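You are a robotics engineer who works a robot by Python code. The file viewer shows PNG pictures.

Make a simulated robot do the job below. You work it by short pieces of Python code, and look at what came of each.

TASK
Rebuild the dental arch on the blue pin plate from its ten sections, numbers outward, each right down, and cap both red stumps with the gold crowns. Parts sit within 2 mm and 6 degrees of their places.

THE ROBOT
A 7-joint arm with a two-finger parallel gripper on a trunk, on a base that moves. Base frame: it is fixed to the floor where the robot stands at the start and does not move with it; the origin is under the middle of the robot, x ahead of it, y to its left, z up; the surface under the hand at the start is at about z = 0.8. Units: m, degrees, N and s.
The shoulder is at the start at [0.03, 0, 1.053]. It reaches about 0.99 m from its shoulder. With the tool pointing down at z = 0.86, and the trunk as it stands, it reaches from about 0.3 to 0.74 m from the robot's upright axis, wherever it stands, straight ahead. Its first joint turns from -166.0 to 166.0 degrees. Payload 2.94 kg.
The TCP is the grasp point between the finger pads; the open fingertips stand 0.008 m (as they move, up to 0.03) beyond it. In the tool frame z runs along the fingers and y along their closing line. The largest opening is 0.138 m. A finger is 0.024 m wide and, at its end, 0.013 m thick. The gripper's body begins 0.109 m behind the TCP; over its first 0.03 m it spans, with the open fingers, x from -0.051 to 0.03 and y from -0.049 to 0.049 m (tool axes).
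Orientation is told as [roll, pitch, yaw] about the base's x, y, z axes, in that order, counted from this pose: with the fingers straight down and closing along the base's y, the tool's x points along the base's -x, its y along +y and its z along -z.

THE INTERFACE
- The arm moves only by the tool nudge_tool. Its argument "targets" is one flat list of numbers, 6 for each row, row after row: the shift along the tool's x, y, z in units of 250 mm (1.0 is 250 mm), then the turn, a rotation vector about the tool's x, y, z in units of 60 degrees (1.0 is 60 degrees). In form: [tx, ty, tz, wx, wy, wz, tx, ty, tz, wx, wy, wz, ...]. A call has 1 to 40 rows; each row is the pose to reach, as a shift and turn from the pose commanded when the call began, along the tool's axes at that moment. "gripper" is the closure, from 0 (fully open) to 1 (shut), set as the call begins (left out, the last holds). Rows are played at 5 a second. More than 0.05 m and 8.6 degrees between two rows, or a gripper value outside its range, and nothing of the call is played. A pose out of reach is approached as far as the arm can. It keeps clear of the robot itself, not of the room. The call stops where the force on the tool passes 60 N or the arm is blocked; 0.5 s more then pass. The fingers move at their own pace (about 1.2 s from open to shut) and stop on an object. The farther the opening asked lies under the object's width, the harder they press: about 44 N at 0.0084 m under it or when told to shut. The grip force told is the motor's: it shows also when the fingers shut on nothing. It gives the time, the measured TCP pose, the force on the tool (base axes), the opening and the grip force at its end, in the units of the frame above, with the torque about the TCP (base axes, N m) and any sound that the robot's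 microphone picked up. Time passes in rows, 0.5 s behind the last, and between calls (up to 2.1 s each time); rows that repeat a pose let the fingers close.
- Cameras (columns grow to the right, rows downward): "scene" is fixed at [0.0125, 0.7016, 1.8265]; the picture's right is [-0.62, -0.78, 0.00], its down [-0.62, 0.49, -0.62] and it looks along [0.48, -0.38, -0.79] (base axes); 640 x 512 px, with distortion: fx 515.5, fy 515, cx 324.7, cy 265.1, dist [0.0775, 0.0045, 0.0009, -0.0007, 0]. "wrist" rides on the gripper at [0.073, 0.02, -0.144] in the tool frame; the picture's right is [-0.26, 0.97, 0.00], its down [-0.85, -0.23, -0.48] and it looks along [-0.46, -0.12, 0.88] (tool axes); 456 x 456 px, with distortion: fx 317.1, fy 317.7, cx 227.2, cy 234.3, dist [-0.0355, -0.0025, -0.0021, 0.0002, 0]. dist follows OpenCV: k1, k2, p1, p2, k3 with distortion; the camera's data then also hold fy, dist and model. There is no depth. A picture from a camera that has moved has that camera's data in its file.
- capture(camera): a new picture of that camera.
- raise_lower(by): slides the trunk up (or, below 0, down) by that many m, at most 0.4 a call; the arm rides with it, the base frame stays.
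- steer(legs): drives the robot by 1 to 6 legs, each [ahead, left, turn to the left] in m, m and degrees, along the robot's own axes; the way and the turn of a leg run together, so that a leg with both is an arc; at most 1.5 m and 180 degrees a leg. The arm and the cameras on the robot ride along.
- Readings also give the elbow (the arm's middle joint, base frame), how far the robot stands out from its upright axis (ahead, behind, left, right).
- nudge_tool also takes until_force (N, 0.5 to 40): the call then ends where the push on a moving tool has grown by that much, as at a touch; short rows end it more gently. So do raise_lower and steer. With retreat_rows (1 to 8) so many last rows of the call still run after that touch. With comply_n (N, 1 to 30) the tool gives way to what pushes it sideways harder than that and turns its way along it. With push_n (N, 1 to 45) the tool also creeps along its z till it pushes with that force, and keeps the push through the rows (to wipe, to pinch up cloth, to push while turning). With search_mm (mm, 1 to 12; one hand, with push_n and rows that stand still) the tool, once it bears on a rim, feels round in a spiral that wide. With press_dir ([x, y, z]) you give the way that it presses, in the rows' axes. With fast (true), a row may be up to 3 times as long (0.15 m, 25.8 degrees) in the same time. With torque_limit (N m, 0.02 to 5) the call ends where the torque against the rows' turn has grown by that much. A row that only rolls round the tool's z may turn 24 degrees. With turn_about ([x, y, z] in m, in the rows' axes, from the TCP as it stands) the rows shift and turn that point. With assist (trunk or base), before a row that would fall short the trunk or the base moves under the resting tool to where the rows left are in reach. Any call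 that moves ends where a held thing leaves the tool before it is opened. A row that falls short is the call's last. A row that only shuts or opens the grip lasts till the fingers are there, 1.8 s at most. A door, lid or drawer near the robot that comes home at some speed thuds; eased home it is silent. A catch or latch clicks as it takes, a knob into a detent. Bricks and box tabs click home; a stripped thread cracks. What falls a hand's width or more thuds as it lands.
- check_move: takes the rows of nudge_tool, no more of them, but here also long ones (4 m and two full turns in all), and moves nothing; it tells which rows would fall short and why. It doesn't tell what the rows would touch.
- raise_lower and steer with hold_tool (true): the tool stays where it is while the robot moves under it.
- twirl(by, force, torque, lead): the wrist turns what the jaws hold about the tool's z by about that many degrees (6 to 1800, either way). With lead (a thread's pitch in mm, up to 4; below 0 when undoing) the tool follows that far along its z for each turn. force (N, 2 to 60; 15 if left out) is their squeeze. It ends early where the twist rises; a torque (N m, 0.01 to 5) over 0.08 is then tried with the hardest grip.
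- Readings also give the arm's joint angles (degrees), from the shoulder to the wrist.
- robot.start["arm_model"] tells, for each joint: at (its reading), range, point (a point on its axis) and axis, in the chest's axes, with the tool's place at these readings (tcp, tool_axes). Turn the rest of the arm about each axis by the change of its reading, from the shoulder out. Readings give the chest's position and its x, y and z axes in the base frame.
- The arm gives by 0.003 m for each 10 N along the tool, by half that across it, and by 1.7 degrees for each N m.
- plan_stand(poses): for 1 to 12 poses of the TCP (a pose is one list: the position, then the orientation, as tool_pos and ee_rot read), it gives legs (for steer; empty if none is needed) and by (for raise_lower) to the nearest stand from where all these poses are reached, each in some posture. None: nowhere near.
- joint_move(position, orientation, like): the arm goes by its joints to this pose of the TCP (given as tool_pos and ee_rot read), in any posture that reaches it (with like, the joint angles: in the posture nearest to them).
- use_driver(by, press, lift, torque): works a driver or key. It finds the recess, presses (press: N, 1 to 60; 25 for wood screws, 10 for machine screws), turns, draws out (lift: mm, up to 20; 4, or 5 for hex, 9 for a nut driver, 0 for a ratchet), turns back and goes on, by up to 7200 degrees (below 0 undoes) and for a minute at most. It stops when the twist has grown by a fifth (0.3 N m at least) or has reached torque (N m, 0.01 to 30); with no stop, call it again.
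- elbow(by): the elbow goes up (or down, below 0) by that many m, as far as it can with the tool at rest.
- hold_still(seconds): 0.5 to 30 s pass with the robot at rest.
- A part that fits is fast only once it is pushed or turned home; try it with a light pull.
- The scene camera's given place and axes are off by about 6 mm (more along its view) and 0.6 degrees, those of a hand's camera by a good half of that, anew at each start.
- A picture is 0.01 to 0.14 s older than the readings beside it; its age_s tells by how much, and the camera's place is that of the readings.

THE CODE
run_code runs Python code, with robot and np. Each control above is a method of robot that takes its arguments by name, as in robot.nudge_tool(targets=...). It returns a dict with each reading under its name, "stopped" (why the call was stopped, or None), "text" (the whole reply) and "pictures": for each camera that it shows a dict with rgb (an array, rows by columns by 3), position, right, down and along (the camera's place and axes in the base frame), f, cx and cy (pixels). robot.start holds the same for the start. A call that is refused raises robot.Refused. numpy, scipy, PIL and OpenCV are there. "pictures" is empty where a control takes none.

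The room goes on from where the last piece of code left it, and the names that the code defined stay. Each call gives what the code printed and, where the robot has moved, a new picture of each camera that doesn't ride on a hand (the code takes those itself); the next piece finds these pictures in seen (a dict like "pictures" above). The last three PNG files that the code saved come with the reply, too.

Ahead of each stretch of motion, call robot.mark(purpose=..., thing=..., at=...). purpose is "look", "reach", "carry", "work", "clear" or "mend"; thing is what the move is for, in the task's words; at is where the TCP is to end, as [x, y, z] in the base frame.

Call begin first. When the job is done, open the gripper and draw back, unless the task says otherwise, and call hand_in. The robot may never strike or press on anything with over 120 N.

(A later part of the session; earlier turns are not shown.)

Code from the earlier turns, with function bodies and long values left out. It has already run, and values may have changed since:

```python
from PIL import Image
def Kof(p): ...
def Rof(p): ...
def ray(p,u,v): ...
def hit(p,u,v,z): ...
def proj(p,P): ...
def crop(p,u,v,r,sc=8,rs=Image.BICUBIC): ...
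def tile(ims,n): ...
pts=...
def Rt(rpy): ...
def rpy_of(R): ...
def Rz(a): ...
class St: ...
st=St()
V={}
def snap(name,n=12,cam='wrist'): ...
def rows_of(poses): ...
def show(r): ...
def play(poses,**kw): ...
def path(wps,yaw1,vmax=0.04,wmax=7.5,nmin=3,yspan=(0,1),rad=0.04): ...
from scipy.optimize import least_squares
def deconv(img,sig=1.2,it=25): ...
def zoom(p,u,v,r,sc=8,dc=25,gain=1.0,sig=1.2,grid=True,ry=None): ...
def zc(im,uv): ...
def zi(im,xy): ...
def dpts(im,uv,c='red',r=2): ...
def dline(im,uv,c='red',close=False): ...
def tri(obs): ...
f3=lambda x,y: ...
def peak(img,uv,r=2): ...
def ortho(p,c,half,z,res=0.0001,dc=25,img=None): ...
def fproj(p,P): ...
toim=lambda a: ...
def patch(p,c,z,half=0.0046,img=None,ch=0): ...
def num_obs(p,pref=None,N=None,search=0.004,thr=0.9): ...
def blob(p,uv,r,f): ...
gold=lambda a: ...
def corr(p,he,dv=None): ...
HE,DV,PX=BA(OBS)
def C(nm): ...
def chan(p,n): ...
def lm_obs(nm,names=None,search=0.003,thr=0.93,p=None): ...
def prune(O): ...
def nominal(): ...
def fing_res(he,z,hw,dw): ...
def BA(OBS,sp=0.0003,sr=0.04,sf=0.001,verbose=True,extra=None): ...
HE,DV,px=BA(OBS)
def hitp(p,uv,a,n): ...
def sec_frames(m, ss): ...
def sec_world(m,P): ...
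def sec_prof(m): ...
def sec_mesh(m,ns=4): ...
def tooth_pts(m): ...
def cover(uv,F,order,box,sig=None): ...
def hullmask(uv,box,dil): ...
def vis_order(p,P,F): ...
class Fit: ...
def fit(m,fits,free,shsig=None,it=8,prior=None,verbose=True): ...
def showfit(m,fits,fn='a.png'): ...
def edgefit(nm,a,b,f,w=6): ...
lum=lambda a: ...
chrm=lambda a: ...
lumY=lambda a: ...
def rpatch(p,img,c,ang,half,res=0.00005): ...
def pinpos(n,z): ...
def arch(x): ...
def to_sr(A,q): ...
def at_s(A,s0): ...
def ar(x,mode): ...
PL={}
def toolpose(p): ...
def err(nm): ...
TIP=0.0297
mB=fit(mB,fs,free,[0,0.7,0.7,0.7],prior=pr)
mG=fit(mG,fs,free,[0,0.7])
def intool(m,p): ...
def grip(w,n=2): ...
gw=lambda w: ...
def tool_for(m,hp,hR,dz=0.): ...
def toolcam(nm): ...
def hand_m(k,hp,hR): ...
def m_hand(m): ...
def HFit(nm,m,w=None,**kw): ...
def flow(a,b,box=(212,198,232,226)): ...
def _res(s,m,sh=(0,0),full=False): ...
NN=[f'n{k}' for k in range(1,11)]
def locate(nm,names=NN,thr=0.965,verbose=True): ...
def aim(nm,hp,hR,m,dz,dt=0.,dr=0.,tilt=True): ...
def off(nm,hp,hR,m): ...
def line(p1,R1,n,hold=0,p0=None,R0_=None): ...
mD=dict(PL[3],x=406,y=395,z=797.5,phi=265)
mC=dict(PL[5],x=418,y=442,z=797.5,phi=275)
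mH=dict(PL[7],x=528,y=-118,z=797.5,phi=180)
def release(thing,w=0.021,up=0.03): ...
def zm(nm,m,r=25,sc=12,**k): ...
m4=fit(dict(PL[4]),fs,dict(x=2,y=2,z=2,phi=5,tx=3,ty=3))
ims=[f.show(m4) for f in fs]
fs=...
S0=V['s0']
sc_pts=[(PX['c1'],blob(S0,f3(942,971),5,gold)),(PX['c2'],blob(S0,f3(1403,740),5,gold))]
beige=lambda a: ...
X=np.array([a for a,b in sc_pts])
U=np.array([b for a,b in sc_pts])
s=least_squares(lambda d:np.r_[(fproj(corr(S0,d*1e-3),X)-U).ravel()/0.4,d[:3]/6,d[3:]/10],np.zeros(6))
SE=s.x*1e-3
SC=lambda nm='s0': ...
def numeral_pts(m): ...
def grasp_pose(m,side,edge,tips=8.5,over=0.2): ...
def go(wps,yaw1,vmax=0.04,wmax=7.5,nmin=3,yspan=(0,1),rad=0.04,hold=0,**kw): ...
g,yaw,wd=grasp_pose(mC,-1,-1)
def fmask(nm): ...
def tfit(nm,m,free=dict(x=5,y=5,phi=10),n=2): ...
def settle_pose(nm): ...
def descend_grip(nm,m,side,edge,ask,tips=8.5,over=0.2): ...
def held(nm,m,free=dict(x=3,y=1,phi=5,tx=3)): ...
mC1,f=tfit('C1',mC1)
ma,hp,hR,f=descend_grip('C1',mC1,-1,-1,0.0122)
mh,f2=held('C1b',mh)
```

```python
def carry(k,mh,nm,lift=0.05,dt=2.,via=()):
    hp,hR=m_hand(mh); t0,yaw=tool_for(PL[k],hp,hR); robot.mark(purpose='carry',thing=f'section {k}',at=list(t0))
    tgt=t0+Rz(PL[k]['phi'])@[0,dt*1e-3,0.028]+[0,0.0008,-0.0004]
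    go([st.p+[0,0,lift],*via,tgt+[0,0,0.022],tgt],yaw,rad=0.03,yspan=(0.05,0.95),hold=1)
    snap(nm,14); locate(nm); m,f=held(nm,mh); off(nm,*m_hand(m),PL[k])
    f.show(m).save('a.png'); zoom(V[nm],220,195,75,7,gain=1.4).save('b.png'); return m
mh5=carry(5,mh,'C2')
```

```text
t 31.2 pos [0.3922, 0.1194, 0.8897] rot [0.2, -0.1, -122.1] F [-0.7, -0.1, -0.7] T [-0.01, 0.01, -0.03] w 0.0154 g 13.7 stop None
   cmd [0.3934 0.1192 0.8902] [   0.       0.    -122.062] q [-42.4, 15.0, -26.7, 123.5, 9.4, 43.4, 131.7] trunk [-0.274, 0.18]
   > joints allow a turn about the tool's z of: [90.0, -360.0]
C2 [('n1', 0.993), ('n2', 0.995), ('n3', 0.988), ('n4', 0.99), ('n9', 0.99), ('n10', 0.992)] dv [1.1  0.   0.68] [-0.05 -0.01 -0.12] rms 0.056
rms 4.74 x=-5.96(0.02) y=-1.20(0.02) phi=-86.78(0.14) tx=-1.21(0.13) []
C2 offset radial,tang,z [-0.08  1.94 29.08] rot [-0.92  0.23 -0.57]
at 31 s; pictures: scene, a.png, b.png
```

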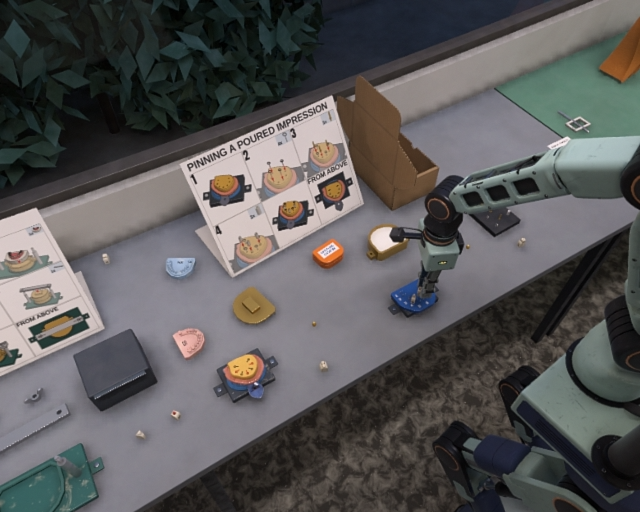

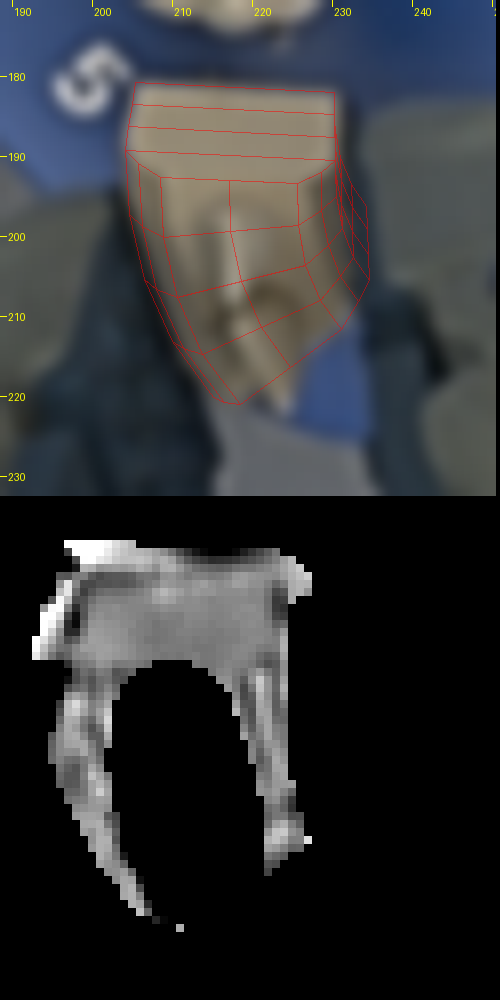

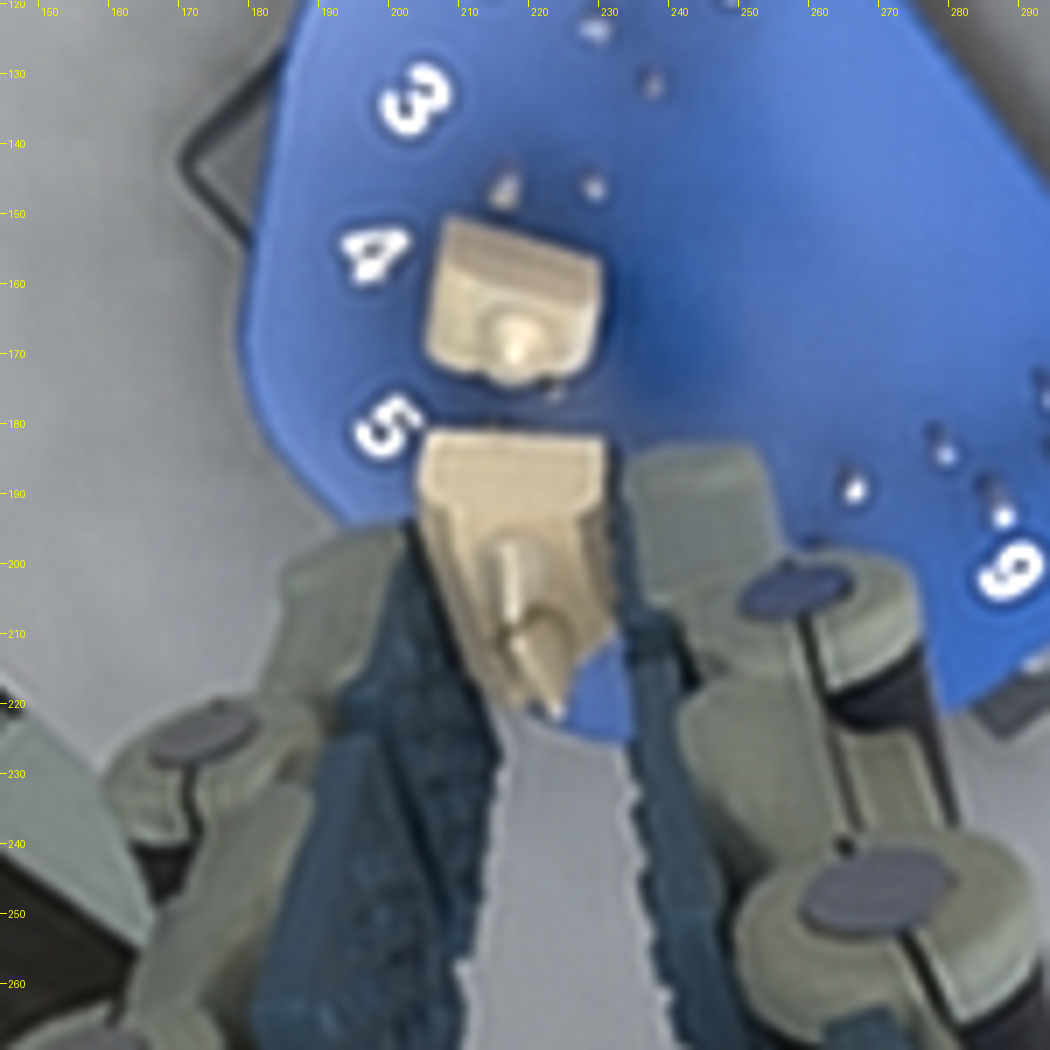

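```python
def lower(k,m,nm0,nm,dt=0.9,z=12.):
    hp,hR=m_hand(m); p1,R1=aim(nm0,hp,hR,PL[k],z,dt=dt,tilt=False); h=st.p[2]-p1[2]
    play([(p1+(st.p-p1)*[a,a,b],R1) for a,b in ((.6,.72),(.3,.35),(0,.08),(0,0),(0,0))])
    snap(nm,10); locate(nm); return off(nm,hp,hR,PL[k])
def insert(k,m,nm0,nm,dt=0.1,dr=0.,uf=5):
    hp,hR=m_hand(m); p1,R1=aim(nm0,hp,hR,PL[k],11,dt=dt,dr=dr,tilt=False); p2=p1-[0,0,0.014]
    play(line(p1,R1,1)+line(p2,R1,9,p0=p1,R0_=R1),until_force=uf)
    snap(nm,10); locate(nm); zoom(V[nm],220,195,50,10,gain=1.5).save('b.png'); return off(nm,hp,hR,PL[k])
mh5.update(x=-5.85,phi=-86.5,tx=0)
d,a=lower(5,mh5,'C2','C3')
if abs(d[0])<1 and abs(d[1]-0.9)<1 and abs(st.last['force'][2])<2: insert(5,mh5,'C3','C4')
```

```text
t 32.3 pos [0.3938, 0.1197, 0.8733] rot [0.2, 0.0, -122.0] F [-0.4, 0.1, 0.6] T [0.01, -0.02, -0.02] w 0.0154 g 13.7 stop None
   cmd [0.3939 0.12   0.873 ] [   0.        0.     -121.7676] q [-41.6, 17.3, -25.9, 124.0, 11.1, 40.8, 130.3] trunk [-0.274, 0.18]
   > joints allow a turn about the tool's z of: [90.0, -360.0]
C3 [('n1', 0.993), ('n2', 0.991), ('n3', 0.993), ('n4', 0.993), ('n9', 0.989), ('n10', 0.993)] dv [ 2.29 -0.05  0.87] [-0.05 -0.02 -0.01] rms 0.053
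C3 offset radial,tang,z [-0.7  -0.01 11.53] rot [ 0.19  0.27 -0.23]
t 35.1 pos [0.3923, 0.1212, 0.8615] rot [0.2, 0.0, -122.0] F [0.0, 0.3, -0.2] T [0.0, -0.01, 0.03] w 0.0154 g 14.2 stop stopped in row 10: the force on the tool changed by as much as was asked; the commanded pose now lies on the row's line, as far along as the tool got
   cmd [0.3923 0.1212 0.8615] [   0.2    0.  -122. ] q [-41.0, 18.7, -25.3, 124.6, 12.2, 39.0, 129.4] trunk [-0.274, 0.18]
   > joints allow a turn about the tool's z of: [90.0, -360.0]
   > stopped in row 10: the force on the tool changed by as much as was asked; the commanded pose now lies on the row's line, as far along as the tool got
C4 [('n10', 0.993)] dv [ 2.77  0.95 -0.11] [ 0.03 -0.04  0.02] rms 0.005
C4 offset radial,tang,z [ 0.57 -0.53  0.74] rot [ 0.2   0.32 -0.09]
at 35 s; pictures: scene, b.png
```

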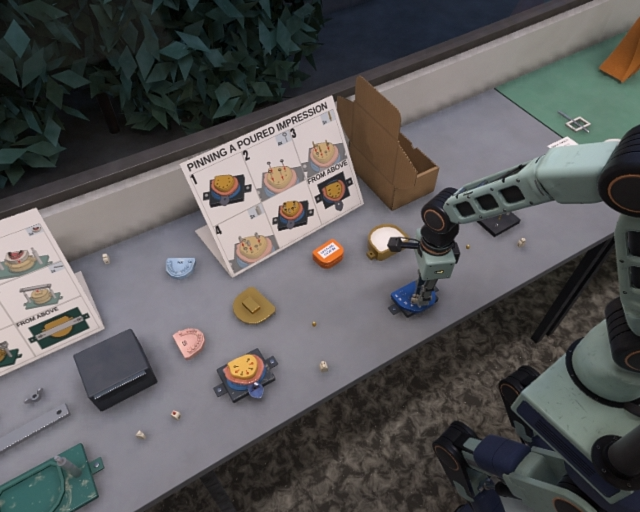

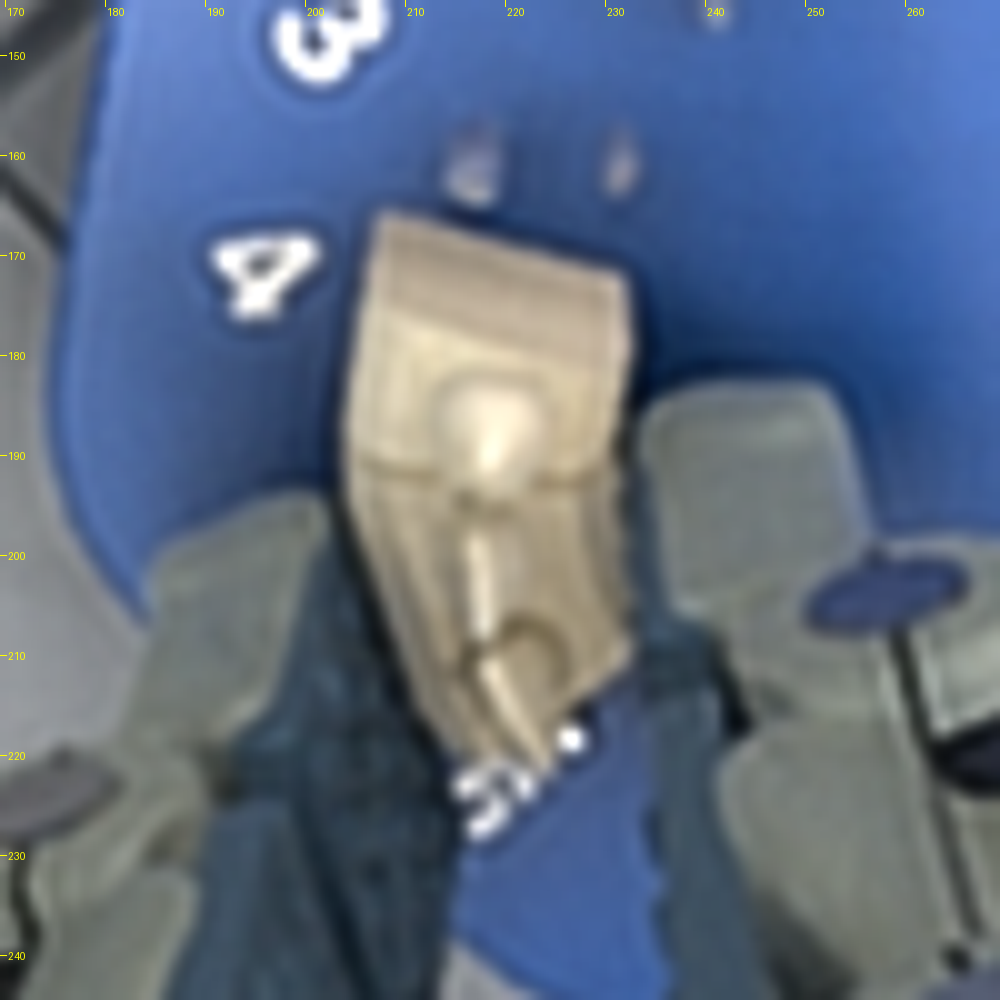

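```python
def locate(nm,names=NN,thr=0.965,verbose=True):
    DV.pop(nm,None)
    for sr in (0.006,0.0015):
        o=lm_obs(nm,names,thr=thr,search=sr); X=np.array([PX[x[1]] for x in o]); uv=np.array([x[2] for x in o]); sg=np.array([0.08 if x[4]>0.985 and x[1][0]=='n' else 0.3 for x in o])[:,None]
        f=lambda d:np.r_[((fproj(corr(V[nm],HE,d*1e-3),X)-uv)/sg).ravel(),d[:2]/1.5,d[2]/0.8,d[3:]/(np.radians(0.08)*1e3)]
        s=least_squares(f,np.zeros(6),loss='soft_l1',f_scale=2); DV[nm]=s.x*1e-3
    if verbose: print(nm,[(x[1],x[4]) for x in o],'dv',s.x[:3].round(2),np.degrees(s.x[3:]*1e-3).round(2),'rms',(s.fun[:-6].reshape(-1,2)*sg).std().round(3))
    return o
locate('C4'); off('C4',*m_hand(mh5),PL[5])
snap('s2',16,cam='scene')
M={}; ims=[]
for nm,k,xy,phs in (('F',6,(515.4,769.3),range(0,360,30)),('E',2,(509.3,697.2),(180,210,240)),('A',1,(978,640),(130,160,190)),('I',1,(369.5,-216),(70,100,130))):
    res=[]
    for ph in phs:
        m=dict(PL[k],x=xy[0],y=xy[1],z=797.5,phi=ph,tR=2.5 if nm!='E' else 3,tH=6)
        for i in range(2):
            f=Fit(SC(),m); f.rho=0.19; m=fit(m,[f],dict(x=5,y=5,phi=30),verbose=False)
        res.append((round(m['cost']/f.M.sum(),2),round(m['phi']%360),m,f))
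    res.sort(key=lambda t:t[0]); print(nm,[r_[:2] for r_ in res],res[0][2]['x'],res[0][2]['y']); M[nm]=res[0][2]; ims.append(res[0][3].show(res[0][2]))
tile(ims,4).save('a.png')
print(robot.plan_stand(poses=[[0.515,0.769,0.836,0,0,-60],[0.509,0.697,0.836,0,0,110]])['text'])
print(robot.plan_stand(poses=[[0.515,0.769,0.836,0,0,-60],[0.393,0.113,0.86,0,0,-85]])['text'])
print(robot.plan_stand(poses=[[0.978,0.64,0.836,0,0,70]])['text'])
Image.fromarray(V['s2']['rgb']).crop((380,230,640,512)).resize((1040,1128),Image.BICUBIC).save('b.png')
```

```text
C4 [('n1', 0.994), ('n2', 0.993), ('n3', 0.992), ('n4', 0.994), ('n9', 0.985), ('n10', 0.994)] dv [ 2.91  0.2  -1.29] [ 0.04 -0.01 -0.08] rms 0.058
C4 offset radial,tang,z [ 0.3   0.02 -0.42] rot [ 0.2   0.29 -0.18]
F [(np.float64(0.9), 29), (np.float64(0.9), 29), (np.float64(0.91), 28), (np.float64(0.92), 28), (np.float64(2.29), 237), (np.float64(2.39), 236), (np.float64(2.46), 238), (np.float64(2.97), 185), (np.float64(3.36), 209), (np.float64(3.4), 221), (np.float64(5.76), 122), (np.float64(6.05), 89)] 515.6989430413844 768.9929012621627
E [(np.float64(0.85), 207), (np.float64(0.88), 207), (np.float64(0.9), 208)] 509.50902121991635 697.7228713347496
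A [(np.float64(1.45), 161), (np.float64(1.48), 161), (np.float64(3.14), 187)] 976.5819468039912 639.1384963437655
I [(np.float64(1.71), 73), (np.float64(1.79), 71), (np.float64(2.81), 178)] 369.2162868878528 -217.25950297646466
legs: [[0.15, 0.3, 0.0]]
by: 0.0
legs: [[0.15, 0.3, 0.0]]
by: 0.0
legs: [[0.45, 0.375, 0.0], [0.0, 0.0, 60.0]]
by: -0.2
at 35 s; pictures: scene, a.png, b.png
```

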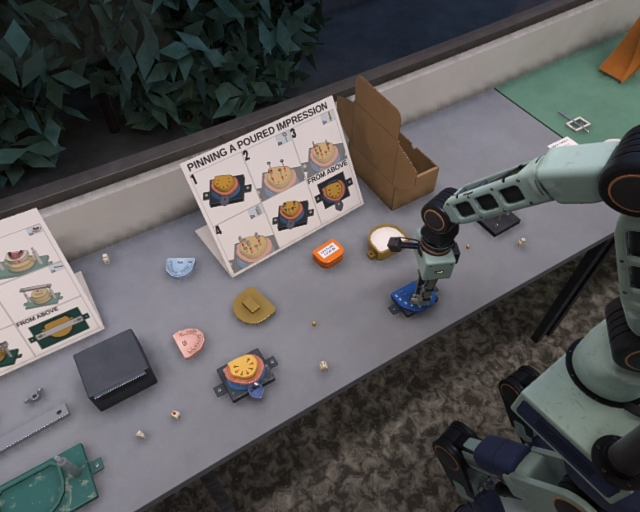

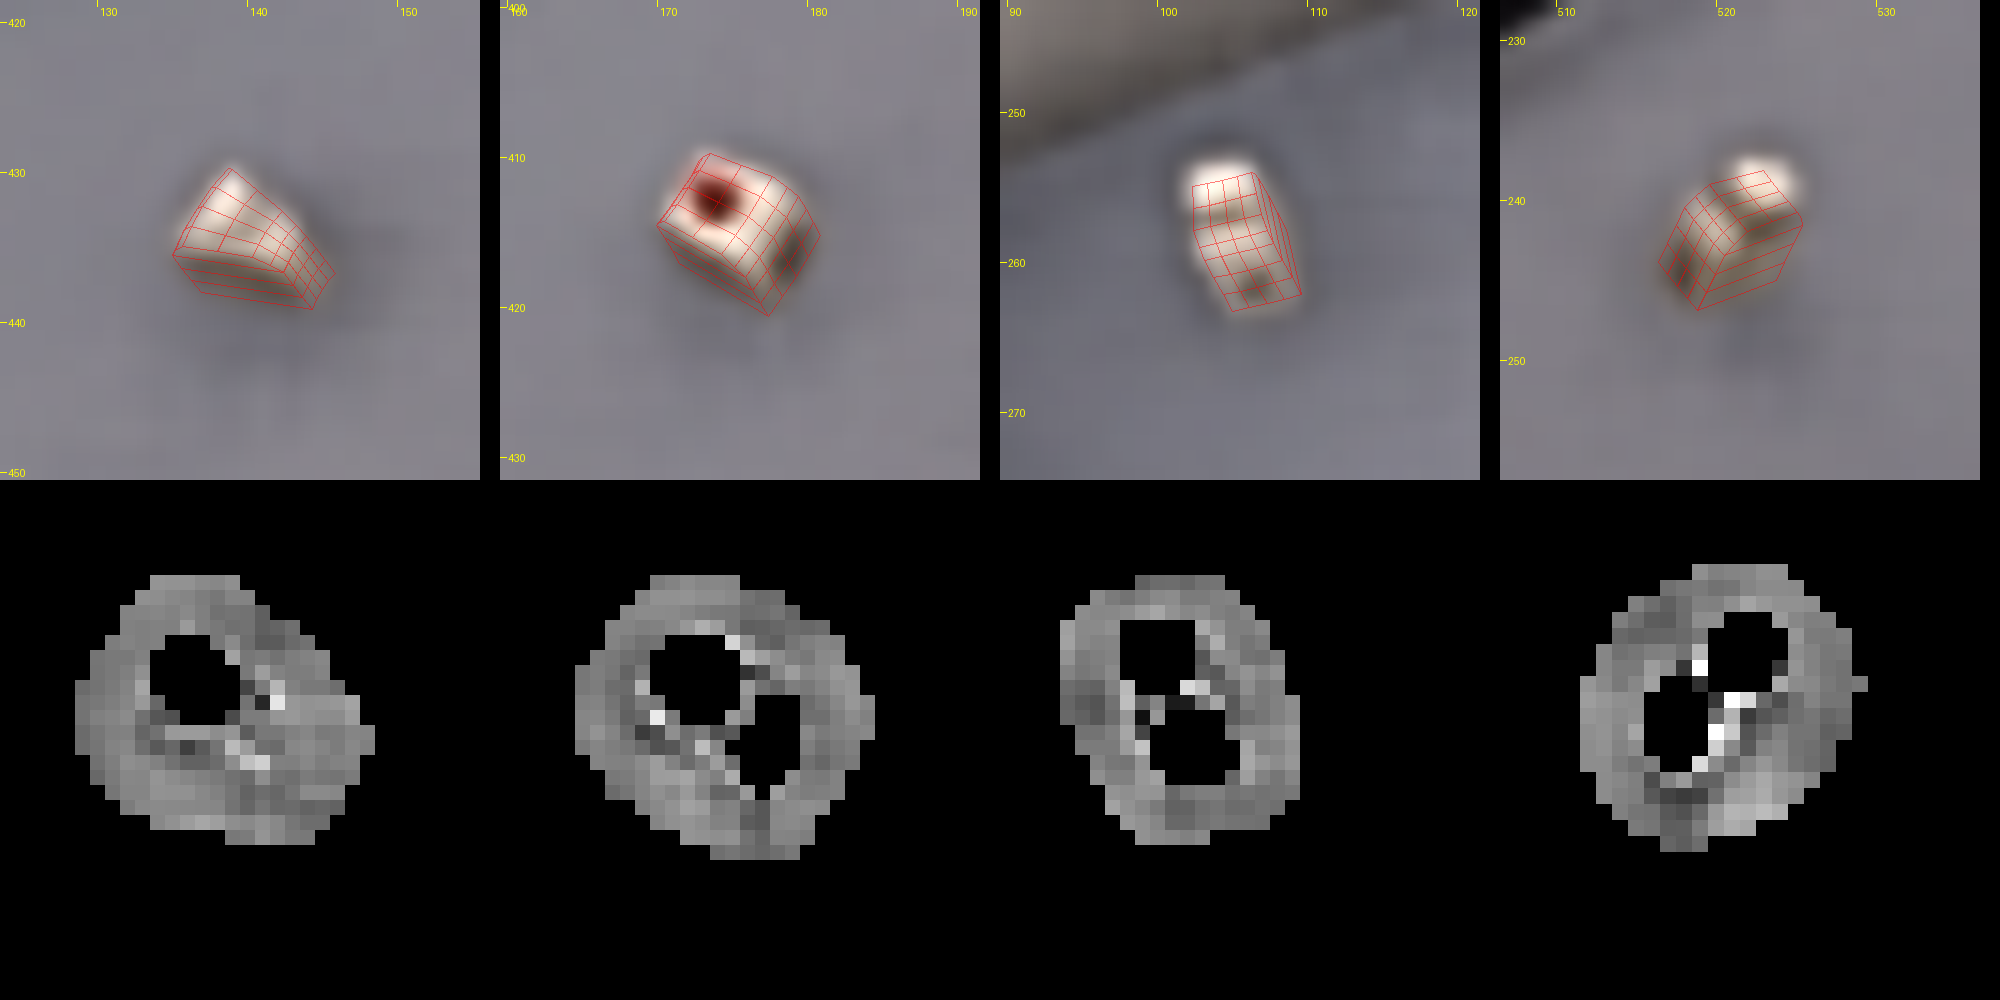

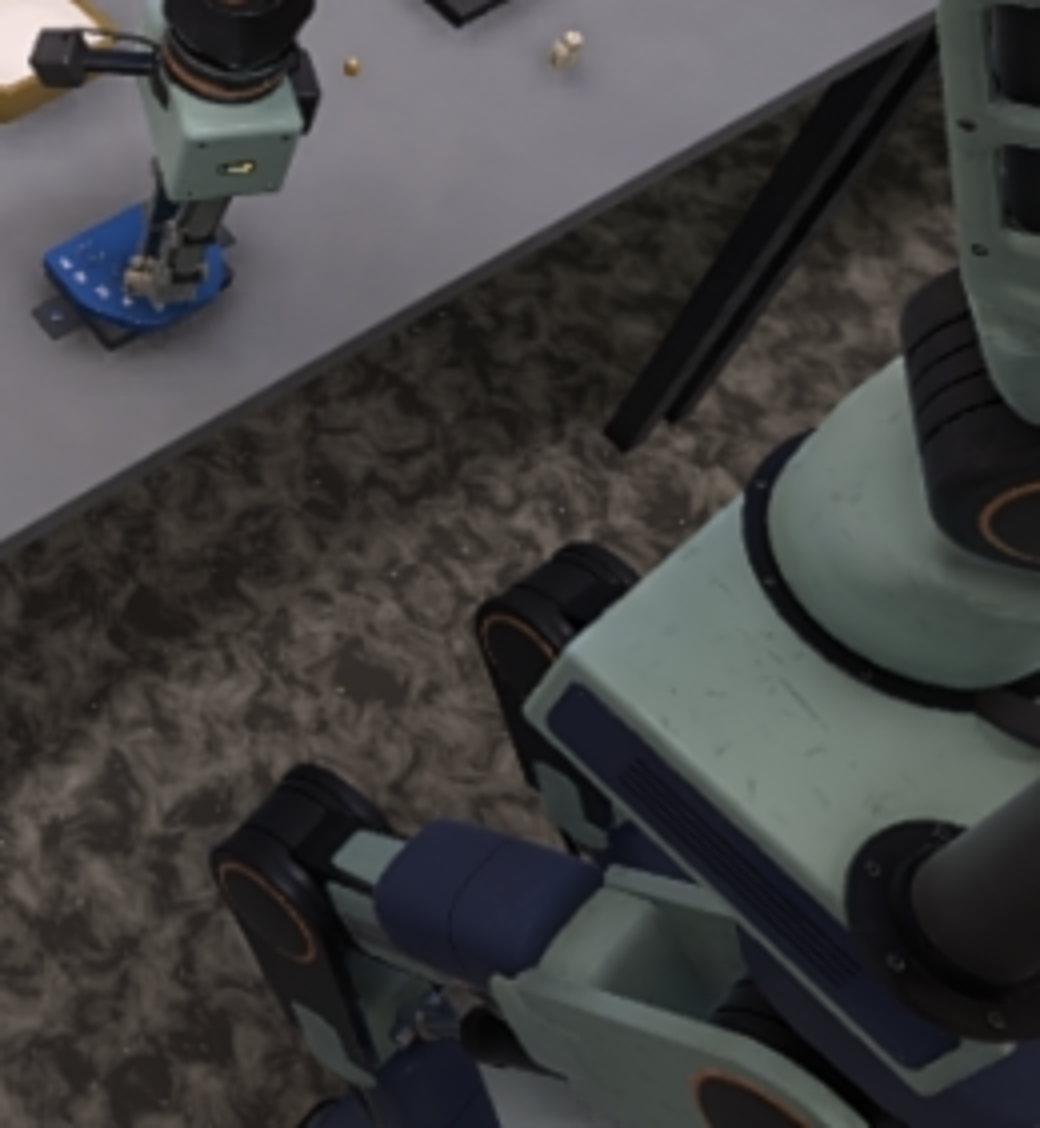

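```python
release('section 5',0.021,0.035)
snap('C5',8); locate('C5')
g,yaw,wd=grasp_pose(M['F'],1,-1,10.2,0.5); print(g,yaw,wd)
robot.mark(purpose='reach',thing='section 6',at=list(g))
def drive(legs,**kw):
    r=robot.steer(legs=legs,**kw); st.last=r; st.p=np.array(r['tool_pos']); st.R=Rt(r['ee_rot']); y=r['ee_rot'][2]; st.yaw=y+360*round((st.yaw-y)/360); show(r); print(r['robot x, y, heading'],r['stands out']); return r
drive([[0.04,0.29,0]])
go([st.p+[0.01,0.05,0.055],g+[0,0,0.085],g+[0,0,0.02]],yaw,rad=0.05,yspan=(0,0.85),hold=2,gripper=gw(0.030))
snap('F1',12); settle_pose('F1')
mF=dict(M['F'],tR=3.6,tH=8.5); mF,f=tfit('F1',mF,n=3); f.show(mF).save('a.png'); print(intool(mF,C('F1')),err('F1'))
Image.fromarray(V['F1']['rgb']).resize((912,912),Image.BICUBIC).save('w.png'); zoom(V['C5'],220,175,40,10,gain=1.3).save('b.png')
```

```text
t 36.5 pos [0.3925, 0.1192, 0.8966] rot [0.3, 0.0, -122.0] F [-0.3, 0.4, -0.3] T [0.01, -0.02, 0.02] w 0.0209 g 0.1 stop None
   cmd [0.3923 0.1212 0.8965] [   0.    0. -122.] q [-42.7, 14.2, -26.9, 123.1, 8.8, 44.4, 132.3] trunk [-0.274, 0.18]
   > joints allow a turn about the tool's z of: [90.0, -320.0]
C5 [('n1', 0.994), ('n2', 0.995), ('n3', 0.992), ('n4', 0.99), ('n9', 0.99), ('n10', 0.991)] dv [ 1.23  0.07 -2.06] [ 0.01 -0.01 -0.12] rms 0.051
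[0.511  0.7768 0.8374] -60.10945273435719 15.393878165920203
t 39.6 pos [0.4342, 0.4064, 0.8972] rot [0.2, -0.2, -122.3] F [0.4, -0.7, 0.2] T [-0.02, 0.02, -0.02] w 0.0209 g 0.1 stop None
   cmd [0.4342 0.4064 0.8972] [   0.2   -0.2 -122.3] q [-42.7, 14.3, -26.8, 123.0, 8.8, 44.5, 132.3] trunk [-0.274, 0.18]
[0.042, 0.2908, -0.4] [0.47, 0.283, 0.283, 0.283]
t 43.4 pos [0.5107, 0.7771, 0.8577] rot [0.0, -0.1, -59.8] F [0.1, 0.5, 0.6] T [0.02, -0.02, -0.01] w 0.03 g 0.1 stop None
   cmd [0.511  0.7768 0.8574] [  0.       0.     -60.1095] q [-51.2, 56.5, -6.4, 54.9, 5.6, 68.9, 105.3] trunk [-0.274, 0.18]
   > mean force: [-0.04, 0.14, 0.42]
   > joints allow a turn about the tool's z of: [80.0, -300.0]
rms 2.28 x=515.62(0.02) y=769.58(0.02) phi=28.73(0.21) []
(array([-0.0086,  0.0005,  0.0603]), array([[-0.0235,  0.9997, -0.0025],
       [ 0.9997,  0.0235,  0.0012],
       [ 0.0013, -0.0025, -1.    ]])) (array([-0.0003,  0.0001,  0.0004]), array([-0.0897, -0.1308,  0.1841]))
at 43 s; pictures: scene, a.png, w.png, b.png
```

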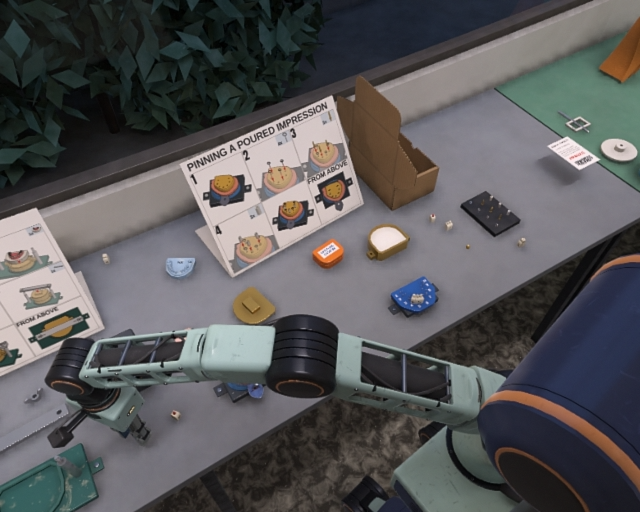

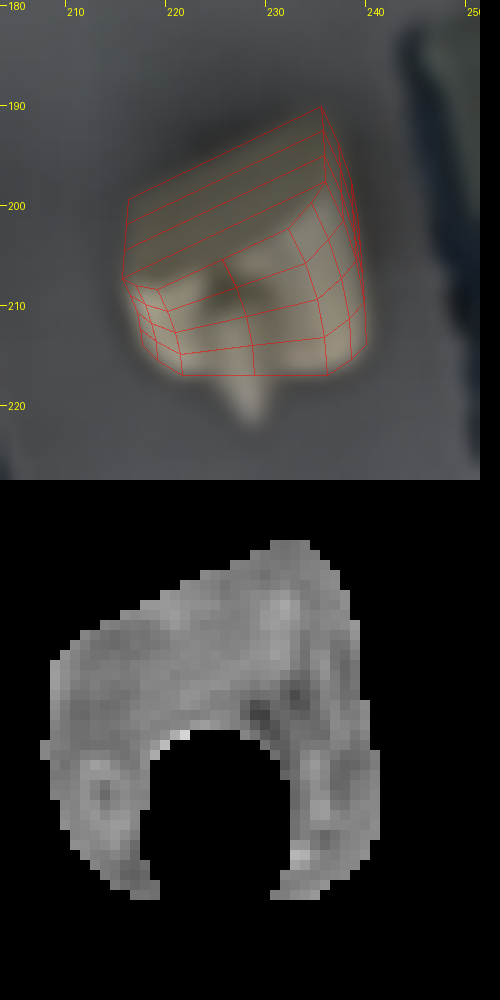

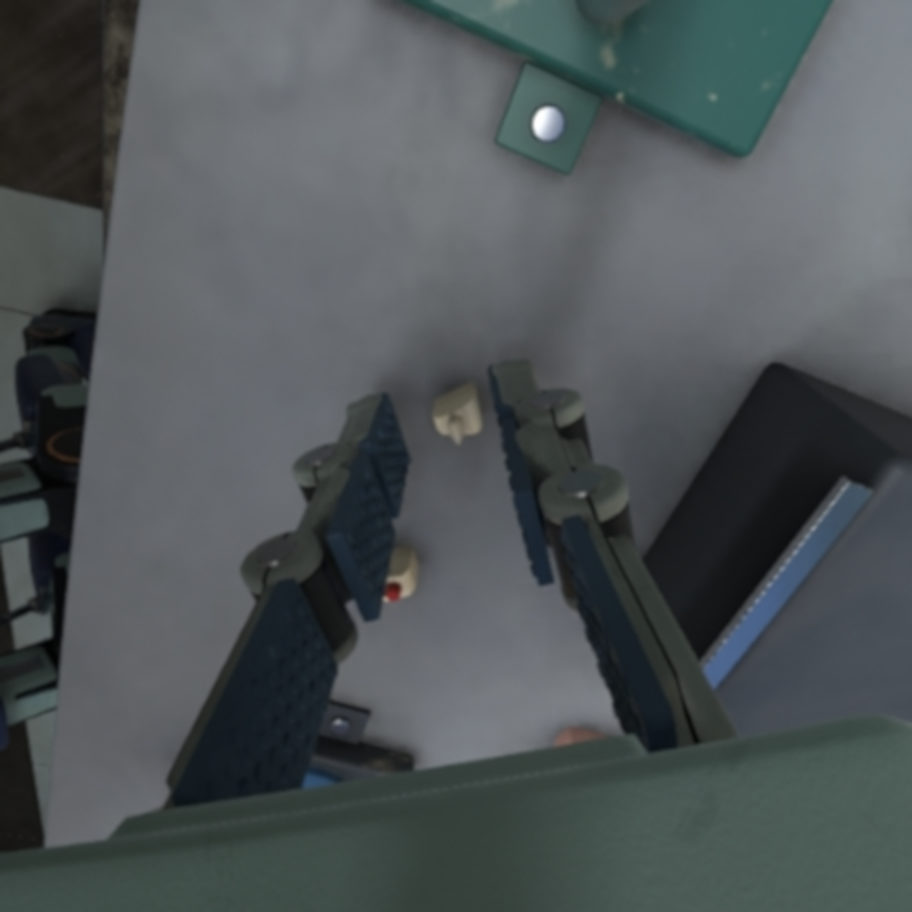

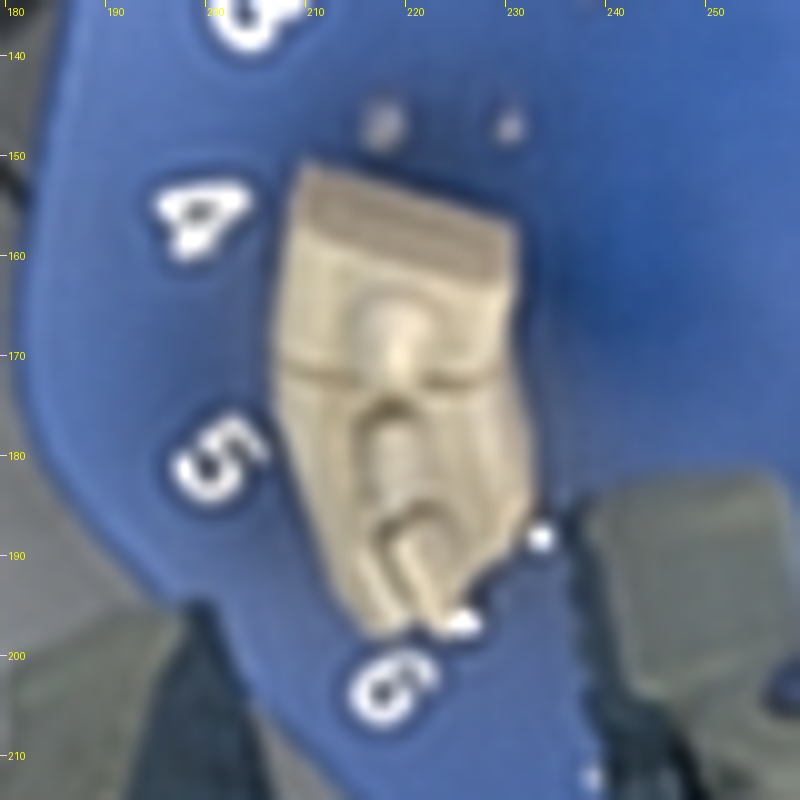

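```python
def descend_grip(nm,m,side,edge,ask,tips=8.5,over=0.2):
    g,yaw,wd=grasp_pose(m,side,edge,tips,over); e,a=err(nm); g=g-e; yaw-=a[2]; yaw+=360*round((st.yaw-yaw)/360); R=Rt([0,0,yaw]); h=st.p[2]-g[2]
    play([(g+[0,0,h*0.7],R),(g+[0,0,h*0.3],R),(g+[0,0,h*0.06],R),(g,R)]); st.yaw=yaw
    snap(nm+'a',10); settle_pose(nm+'a')
    ma,f=tfit(nm+'a',dict(m)); hp,hR=intool(ma,C(nm+'a')); t,Rr=toolpose(C(nm+'a'))
    miss=Rr.T@(grasp_pose(ma,side,edge,tips,over)[0]-t)*1e3; print('before closing',hp*1e3,'miss',miss)
    if abs(miss[0])>0.9 or abs(miss[1])>2:
        play(line(st.p+Rr@(miss*[1,1,0])/1e3,st.R,1,1)); snap(nm+'a',10); settle_pose(nm+'a')
        ma,f=tfit(nm+'a',ma); hp,hR=intool(ma,C(nm+'a')); print('trimmed',hp*1e3)
    grip(ask,1); snap(nm+'b',10)
    return ma,hp,hR,f
def take(nm,m,k,side,edge,ask=0.0118,tips=8.5,over=0.2):
    ma,hp,hR,f=descend_grip(nm,m,side,edge,ask,tips,over)
    mh=hand_m(k,hp,hR); mh.update(tR=m['tR'],tH=m['tH']); print('pre',{q:round(mh[q],2) for q in ('x','y','z','phi')}); mh['y']=-0.5; mh,f2=held(nm+'b',mh)
    tile([f.show(ma),f2.show(mh)],2).save('a.png'); zoom(V[nm+'b'],220,205,40,12,gain=1.5).save('b.png'); return mh
fit(mF,[f],dict(x=5,y=5,phi=10,L=1,th=10,T=1))
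mh=take('F1',mF,6,1,-1,0.0118,10.2,0.5)
```

```text
rms 2.20 x=515.60(0.02) y=769.63(0.03) phi=29.02(0.25) L=8.60(0.05) th=25.96(0.56) T=15.33(0.05) []
t 44.3 pos [0.5116, 0.7791, 0.8379] rot [0.1, -0.1, -60.4] F [1.2, -0.8, -0.3] T [-0.02, 0.0, -0.02] w 0.03 g 0.0 stop None
   cmd [0.5114 0.7774 0.837 ] [  0.      0.    -60.644] q [-51.3, 58.1, -6.4, 55.2, 5.8, 67.0, 105.8] trunk [-0.274, 0.18]
   > joints allow a turn about the tool's z of: [80.0, -300.0]
rms 2.91 x=515.89(0.02) y=769.51(0.02) phi=27.89(0.19) []
before closing [-9.8289 -0.4599 40.3978] miss [-0.829  -0.4279  0.4772]
t 45.1 pos [0.5115, 0.7791, 0.8379] rot [0.1, -0.1, -60.4] F [0.1, -0.2, 0.9] T [0.03, -0.02, -0.04] w 0.0156 g 12.2 stop None
   cmd [0.5114 0.7774 0.837 ] [  0.      0.    -60.644] q [-51.3, 58.1, -6.4, 55.2, 5.8, 67.0, 105.8] trunk [-0.274, 0.18]
   > mean force: [-0.28, 0.27, -0.07]
   > joints allow a turn about the tool's z of: [80.0, -300.0]
pre {'x': np.float64(9.83), 'y': np.float64(-0.46), 'z': np.float64(-40.4), 'phi': np.float64(88.27)}
rms 4.92 x=10.12(0.06) y=-0.77(0.04) phi=90.41(0.33) tx=1.06(0.25) []
at 45 s; pictures: scene, a.png, b.png
```

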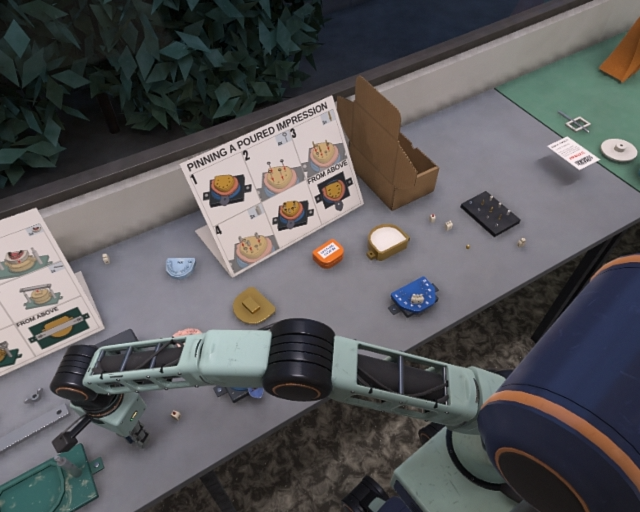

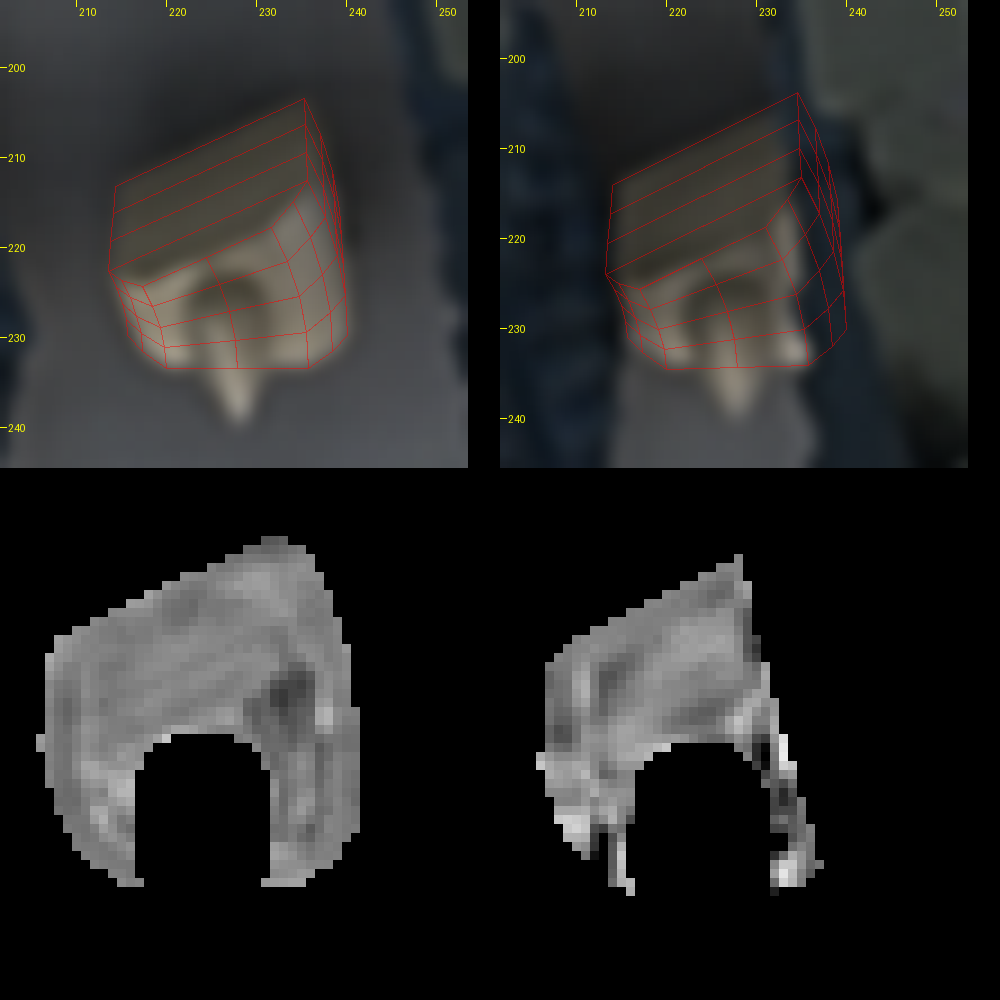

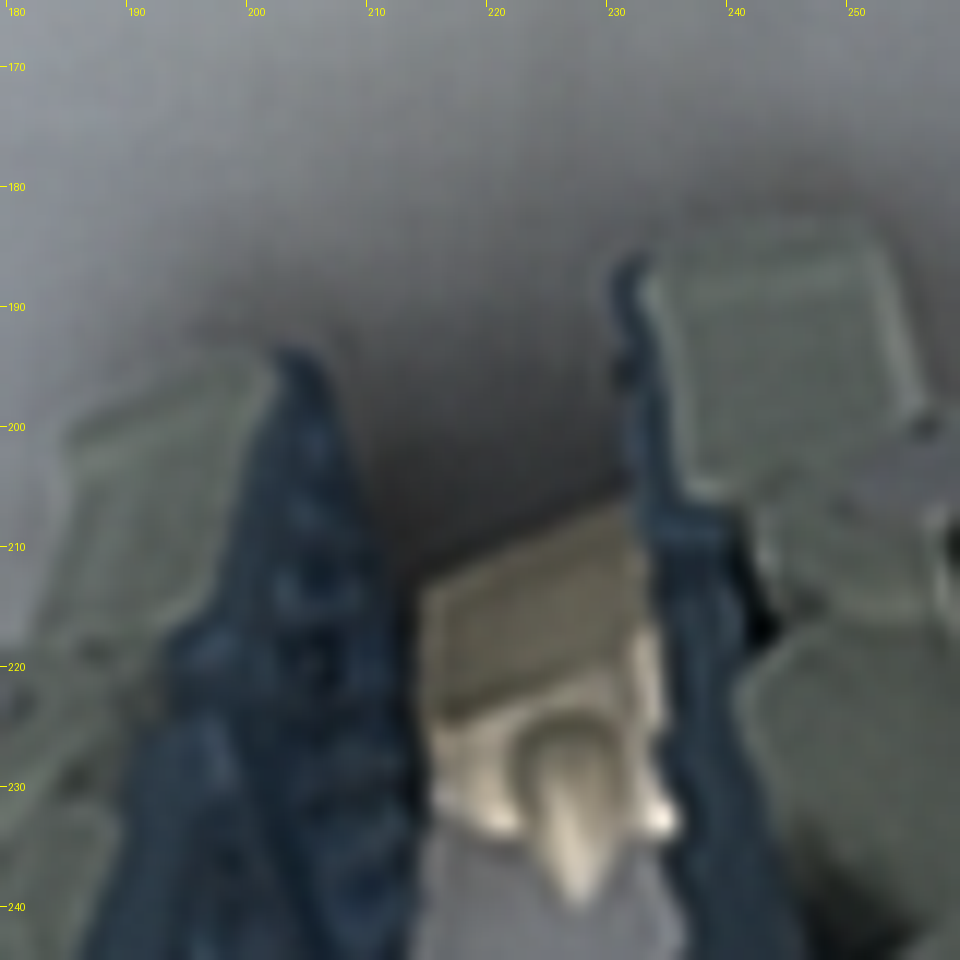

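```python
mh.update(x=9.95,y=-0.6,phi=89.8,tx=0)
mh6=carry(6,mh,'F2',lift=0.07,dt=2.5,via=[[0.49,0.60,0.94],[0.46,0.44,0.94]])
```

```text
t 51.0 pos [0.3943, 0.1036, 0.8909] rot [0.1, 0.1, 97.3] F [0.2, 0.4, -0.1] T [-0.01, 0.0, 0.01] w 0.0156 g 12.5 stop None
   cmd [0.3948 0.1023 0.8922] [ 0.      0.     97.2188] q [23.2, 12.5, -7.0, 125.0, 2.0, 42.5, -129.0] trunk [-0.274, 0.18]
   > joints allow a turn about the tool's z of: [360.0, -50.0]
F2 [('n7', 0.99), ('n8', 0.996), ('n9', 0.995), ('n10', 0.992)] dv [ 1.02 -1.89  0.18] [-0.    0.01 -0.12] rms 0.043
rms 5.83 x=10.10(0.04) y=-3.18(0.03) phi=89.01(0.28) tx=10.17(0.23) []
F2 offset radial,tang,z [-3.01  3.29 26.98] rot [10.41 -0.12 -0.77]
at 51 s; pictures: scene, a.png, b.png
```

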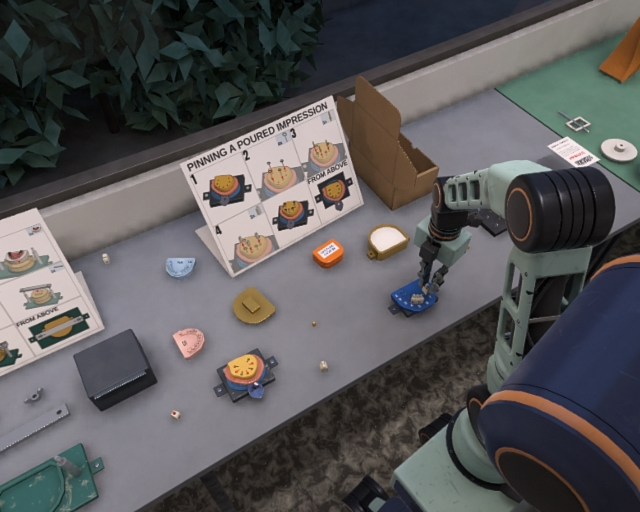

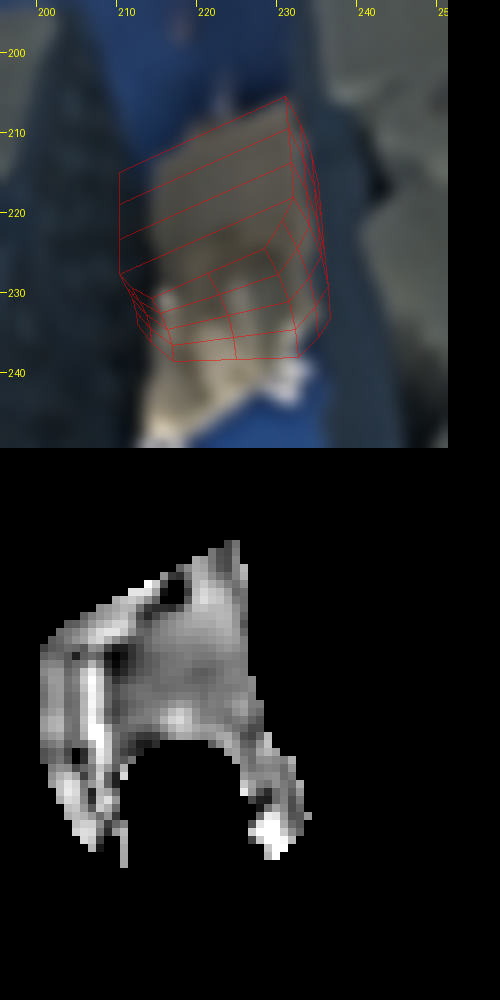

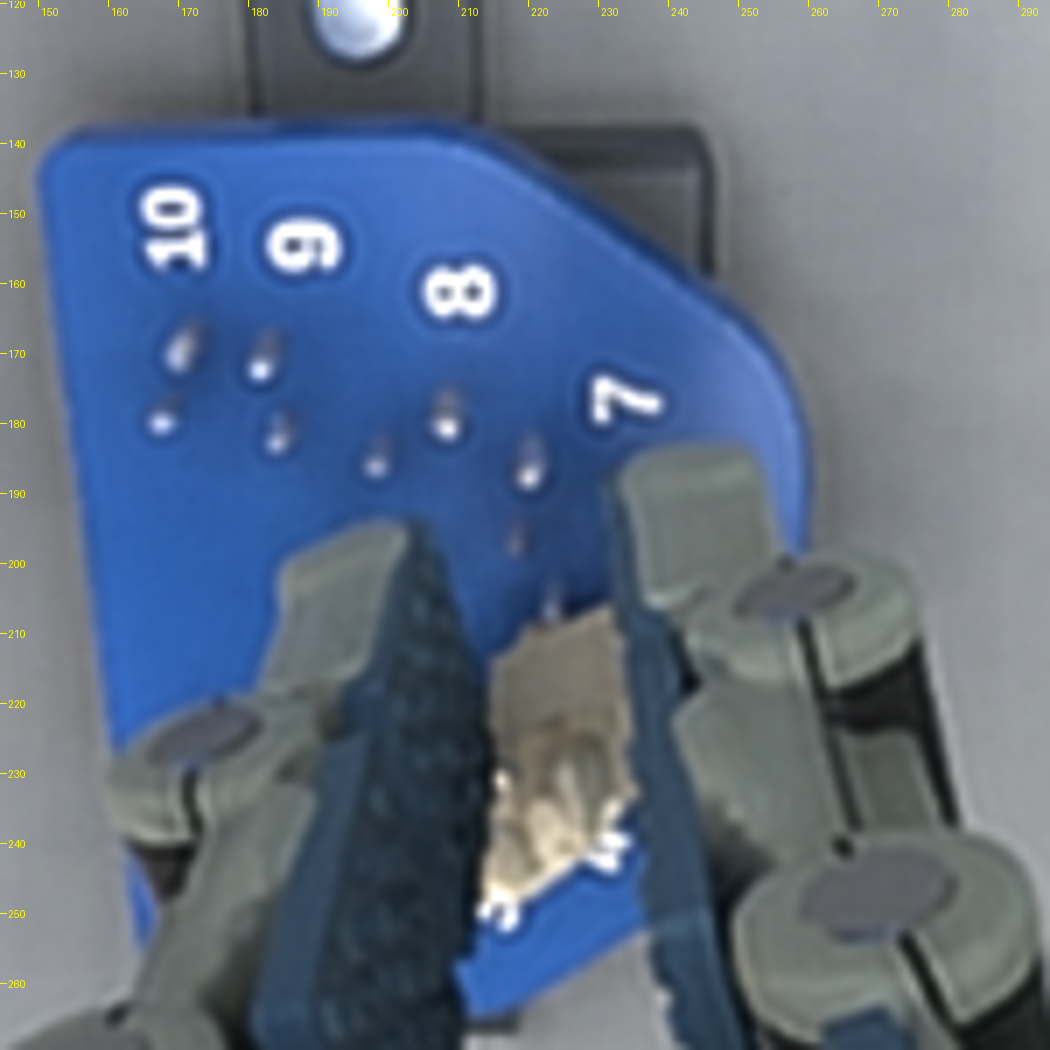

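```python
def compare(a,b,m,fn='a.png'):
    ims=[]
    for ov in (0,1):
        for nm in (a,b):
            q=toolcam(nm); P,F,_=sec_mesh(m,1); uv=fproj(q,P); c=uv.mean(0); g=150/np.percentile(lumY(V[nm]['img'][int(c[1])-10:int(c[1])+10,int(c[0])-8:int(c[0])+8]),70)
            im=zoom(V[nm],*c,25,12,gain=g,dc=20)
            if ov:
                for i in vis_order(q,P,F): dline(im,uv[F[i]],(255,0,0),True)
            ims.append(im)
    tile(ims,2).save(fn)
compare('F1b','F2',mh); off('F2',*m_hand(mh),PL[6])
```

```text
F2 offset radial,tang,z [-0.43  3.44 26.98] rot [ 0.23 -0.05  0.01]
at 51 s; pictures: a.png
```

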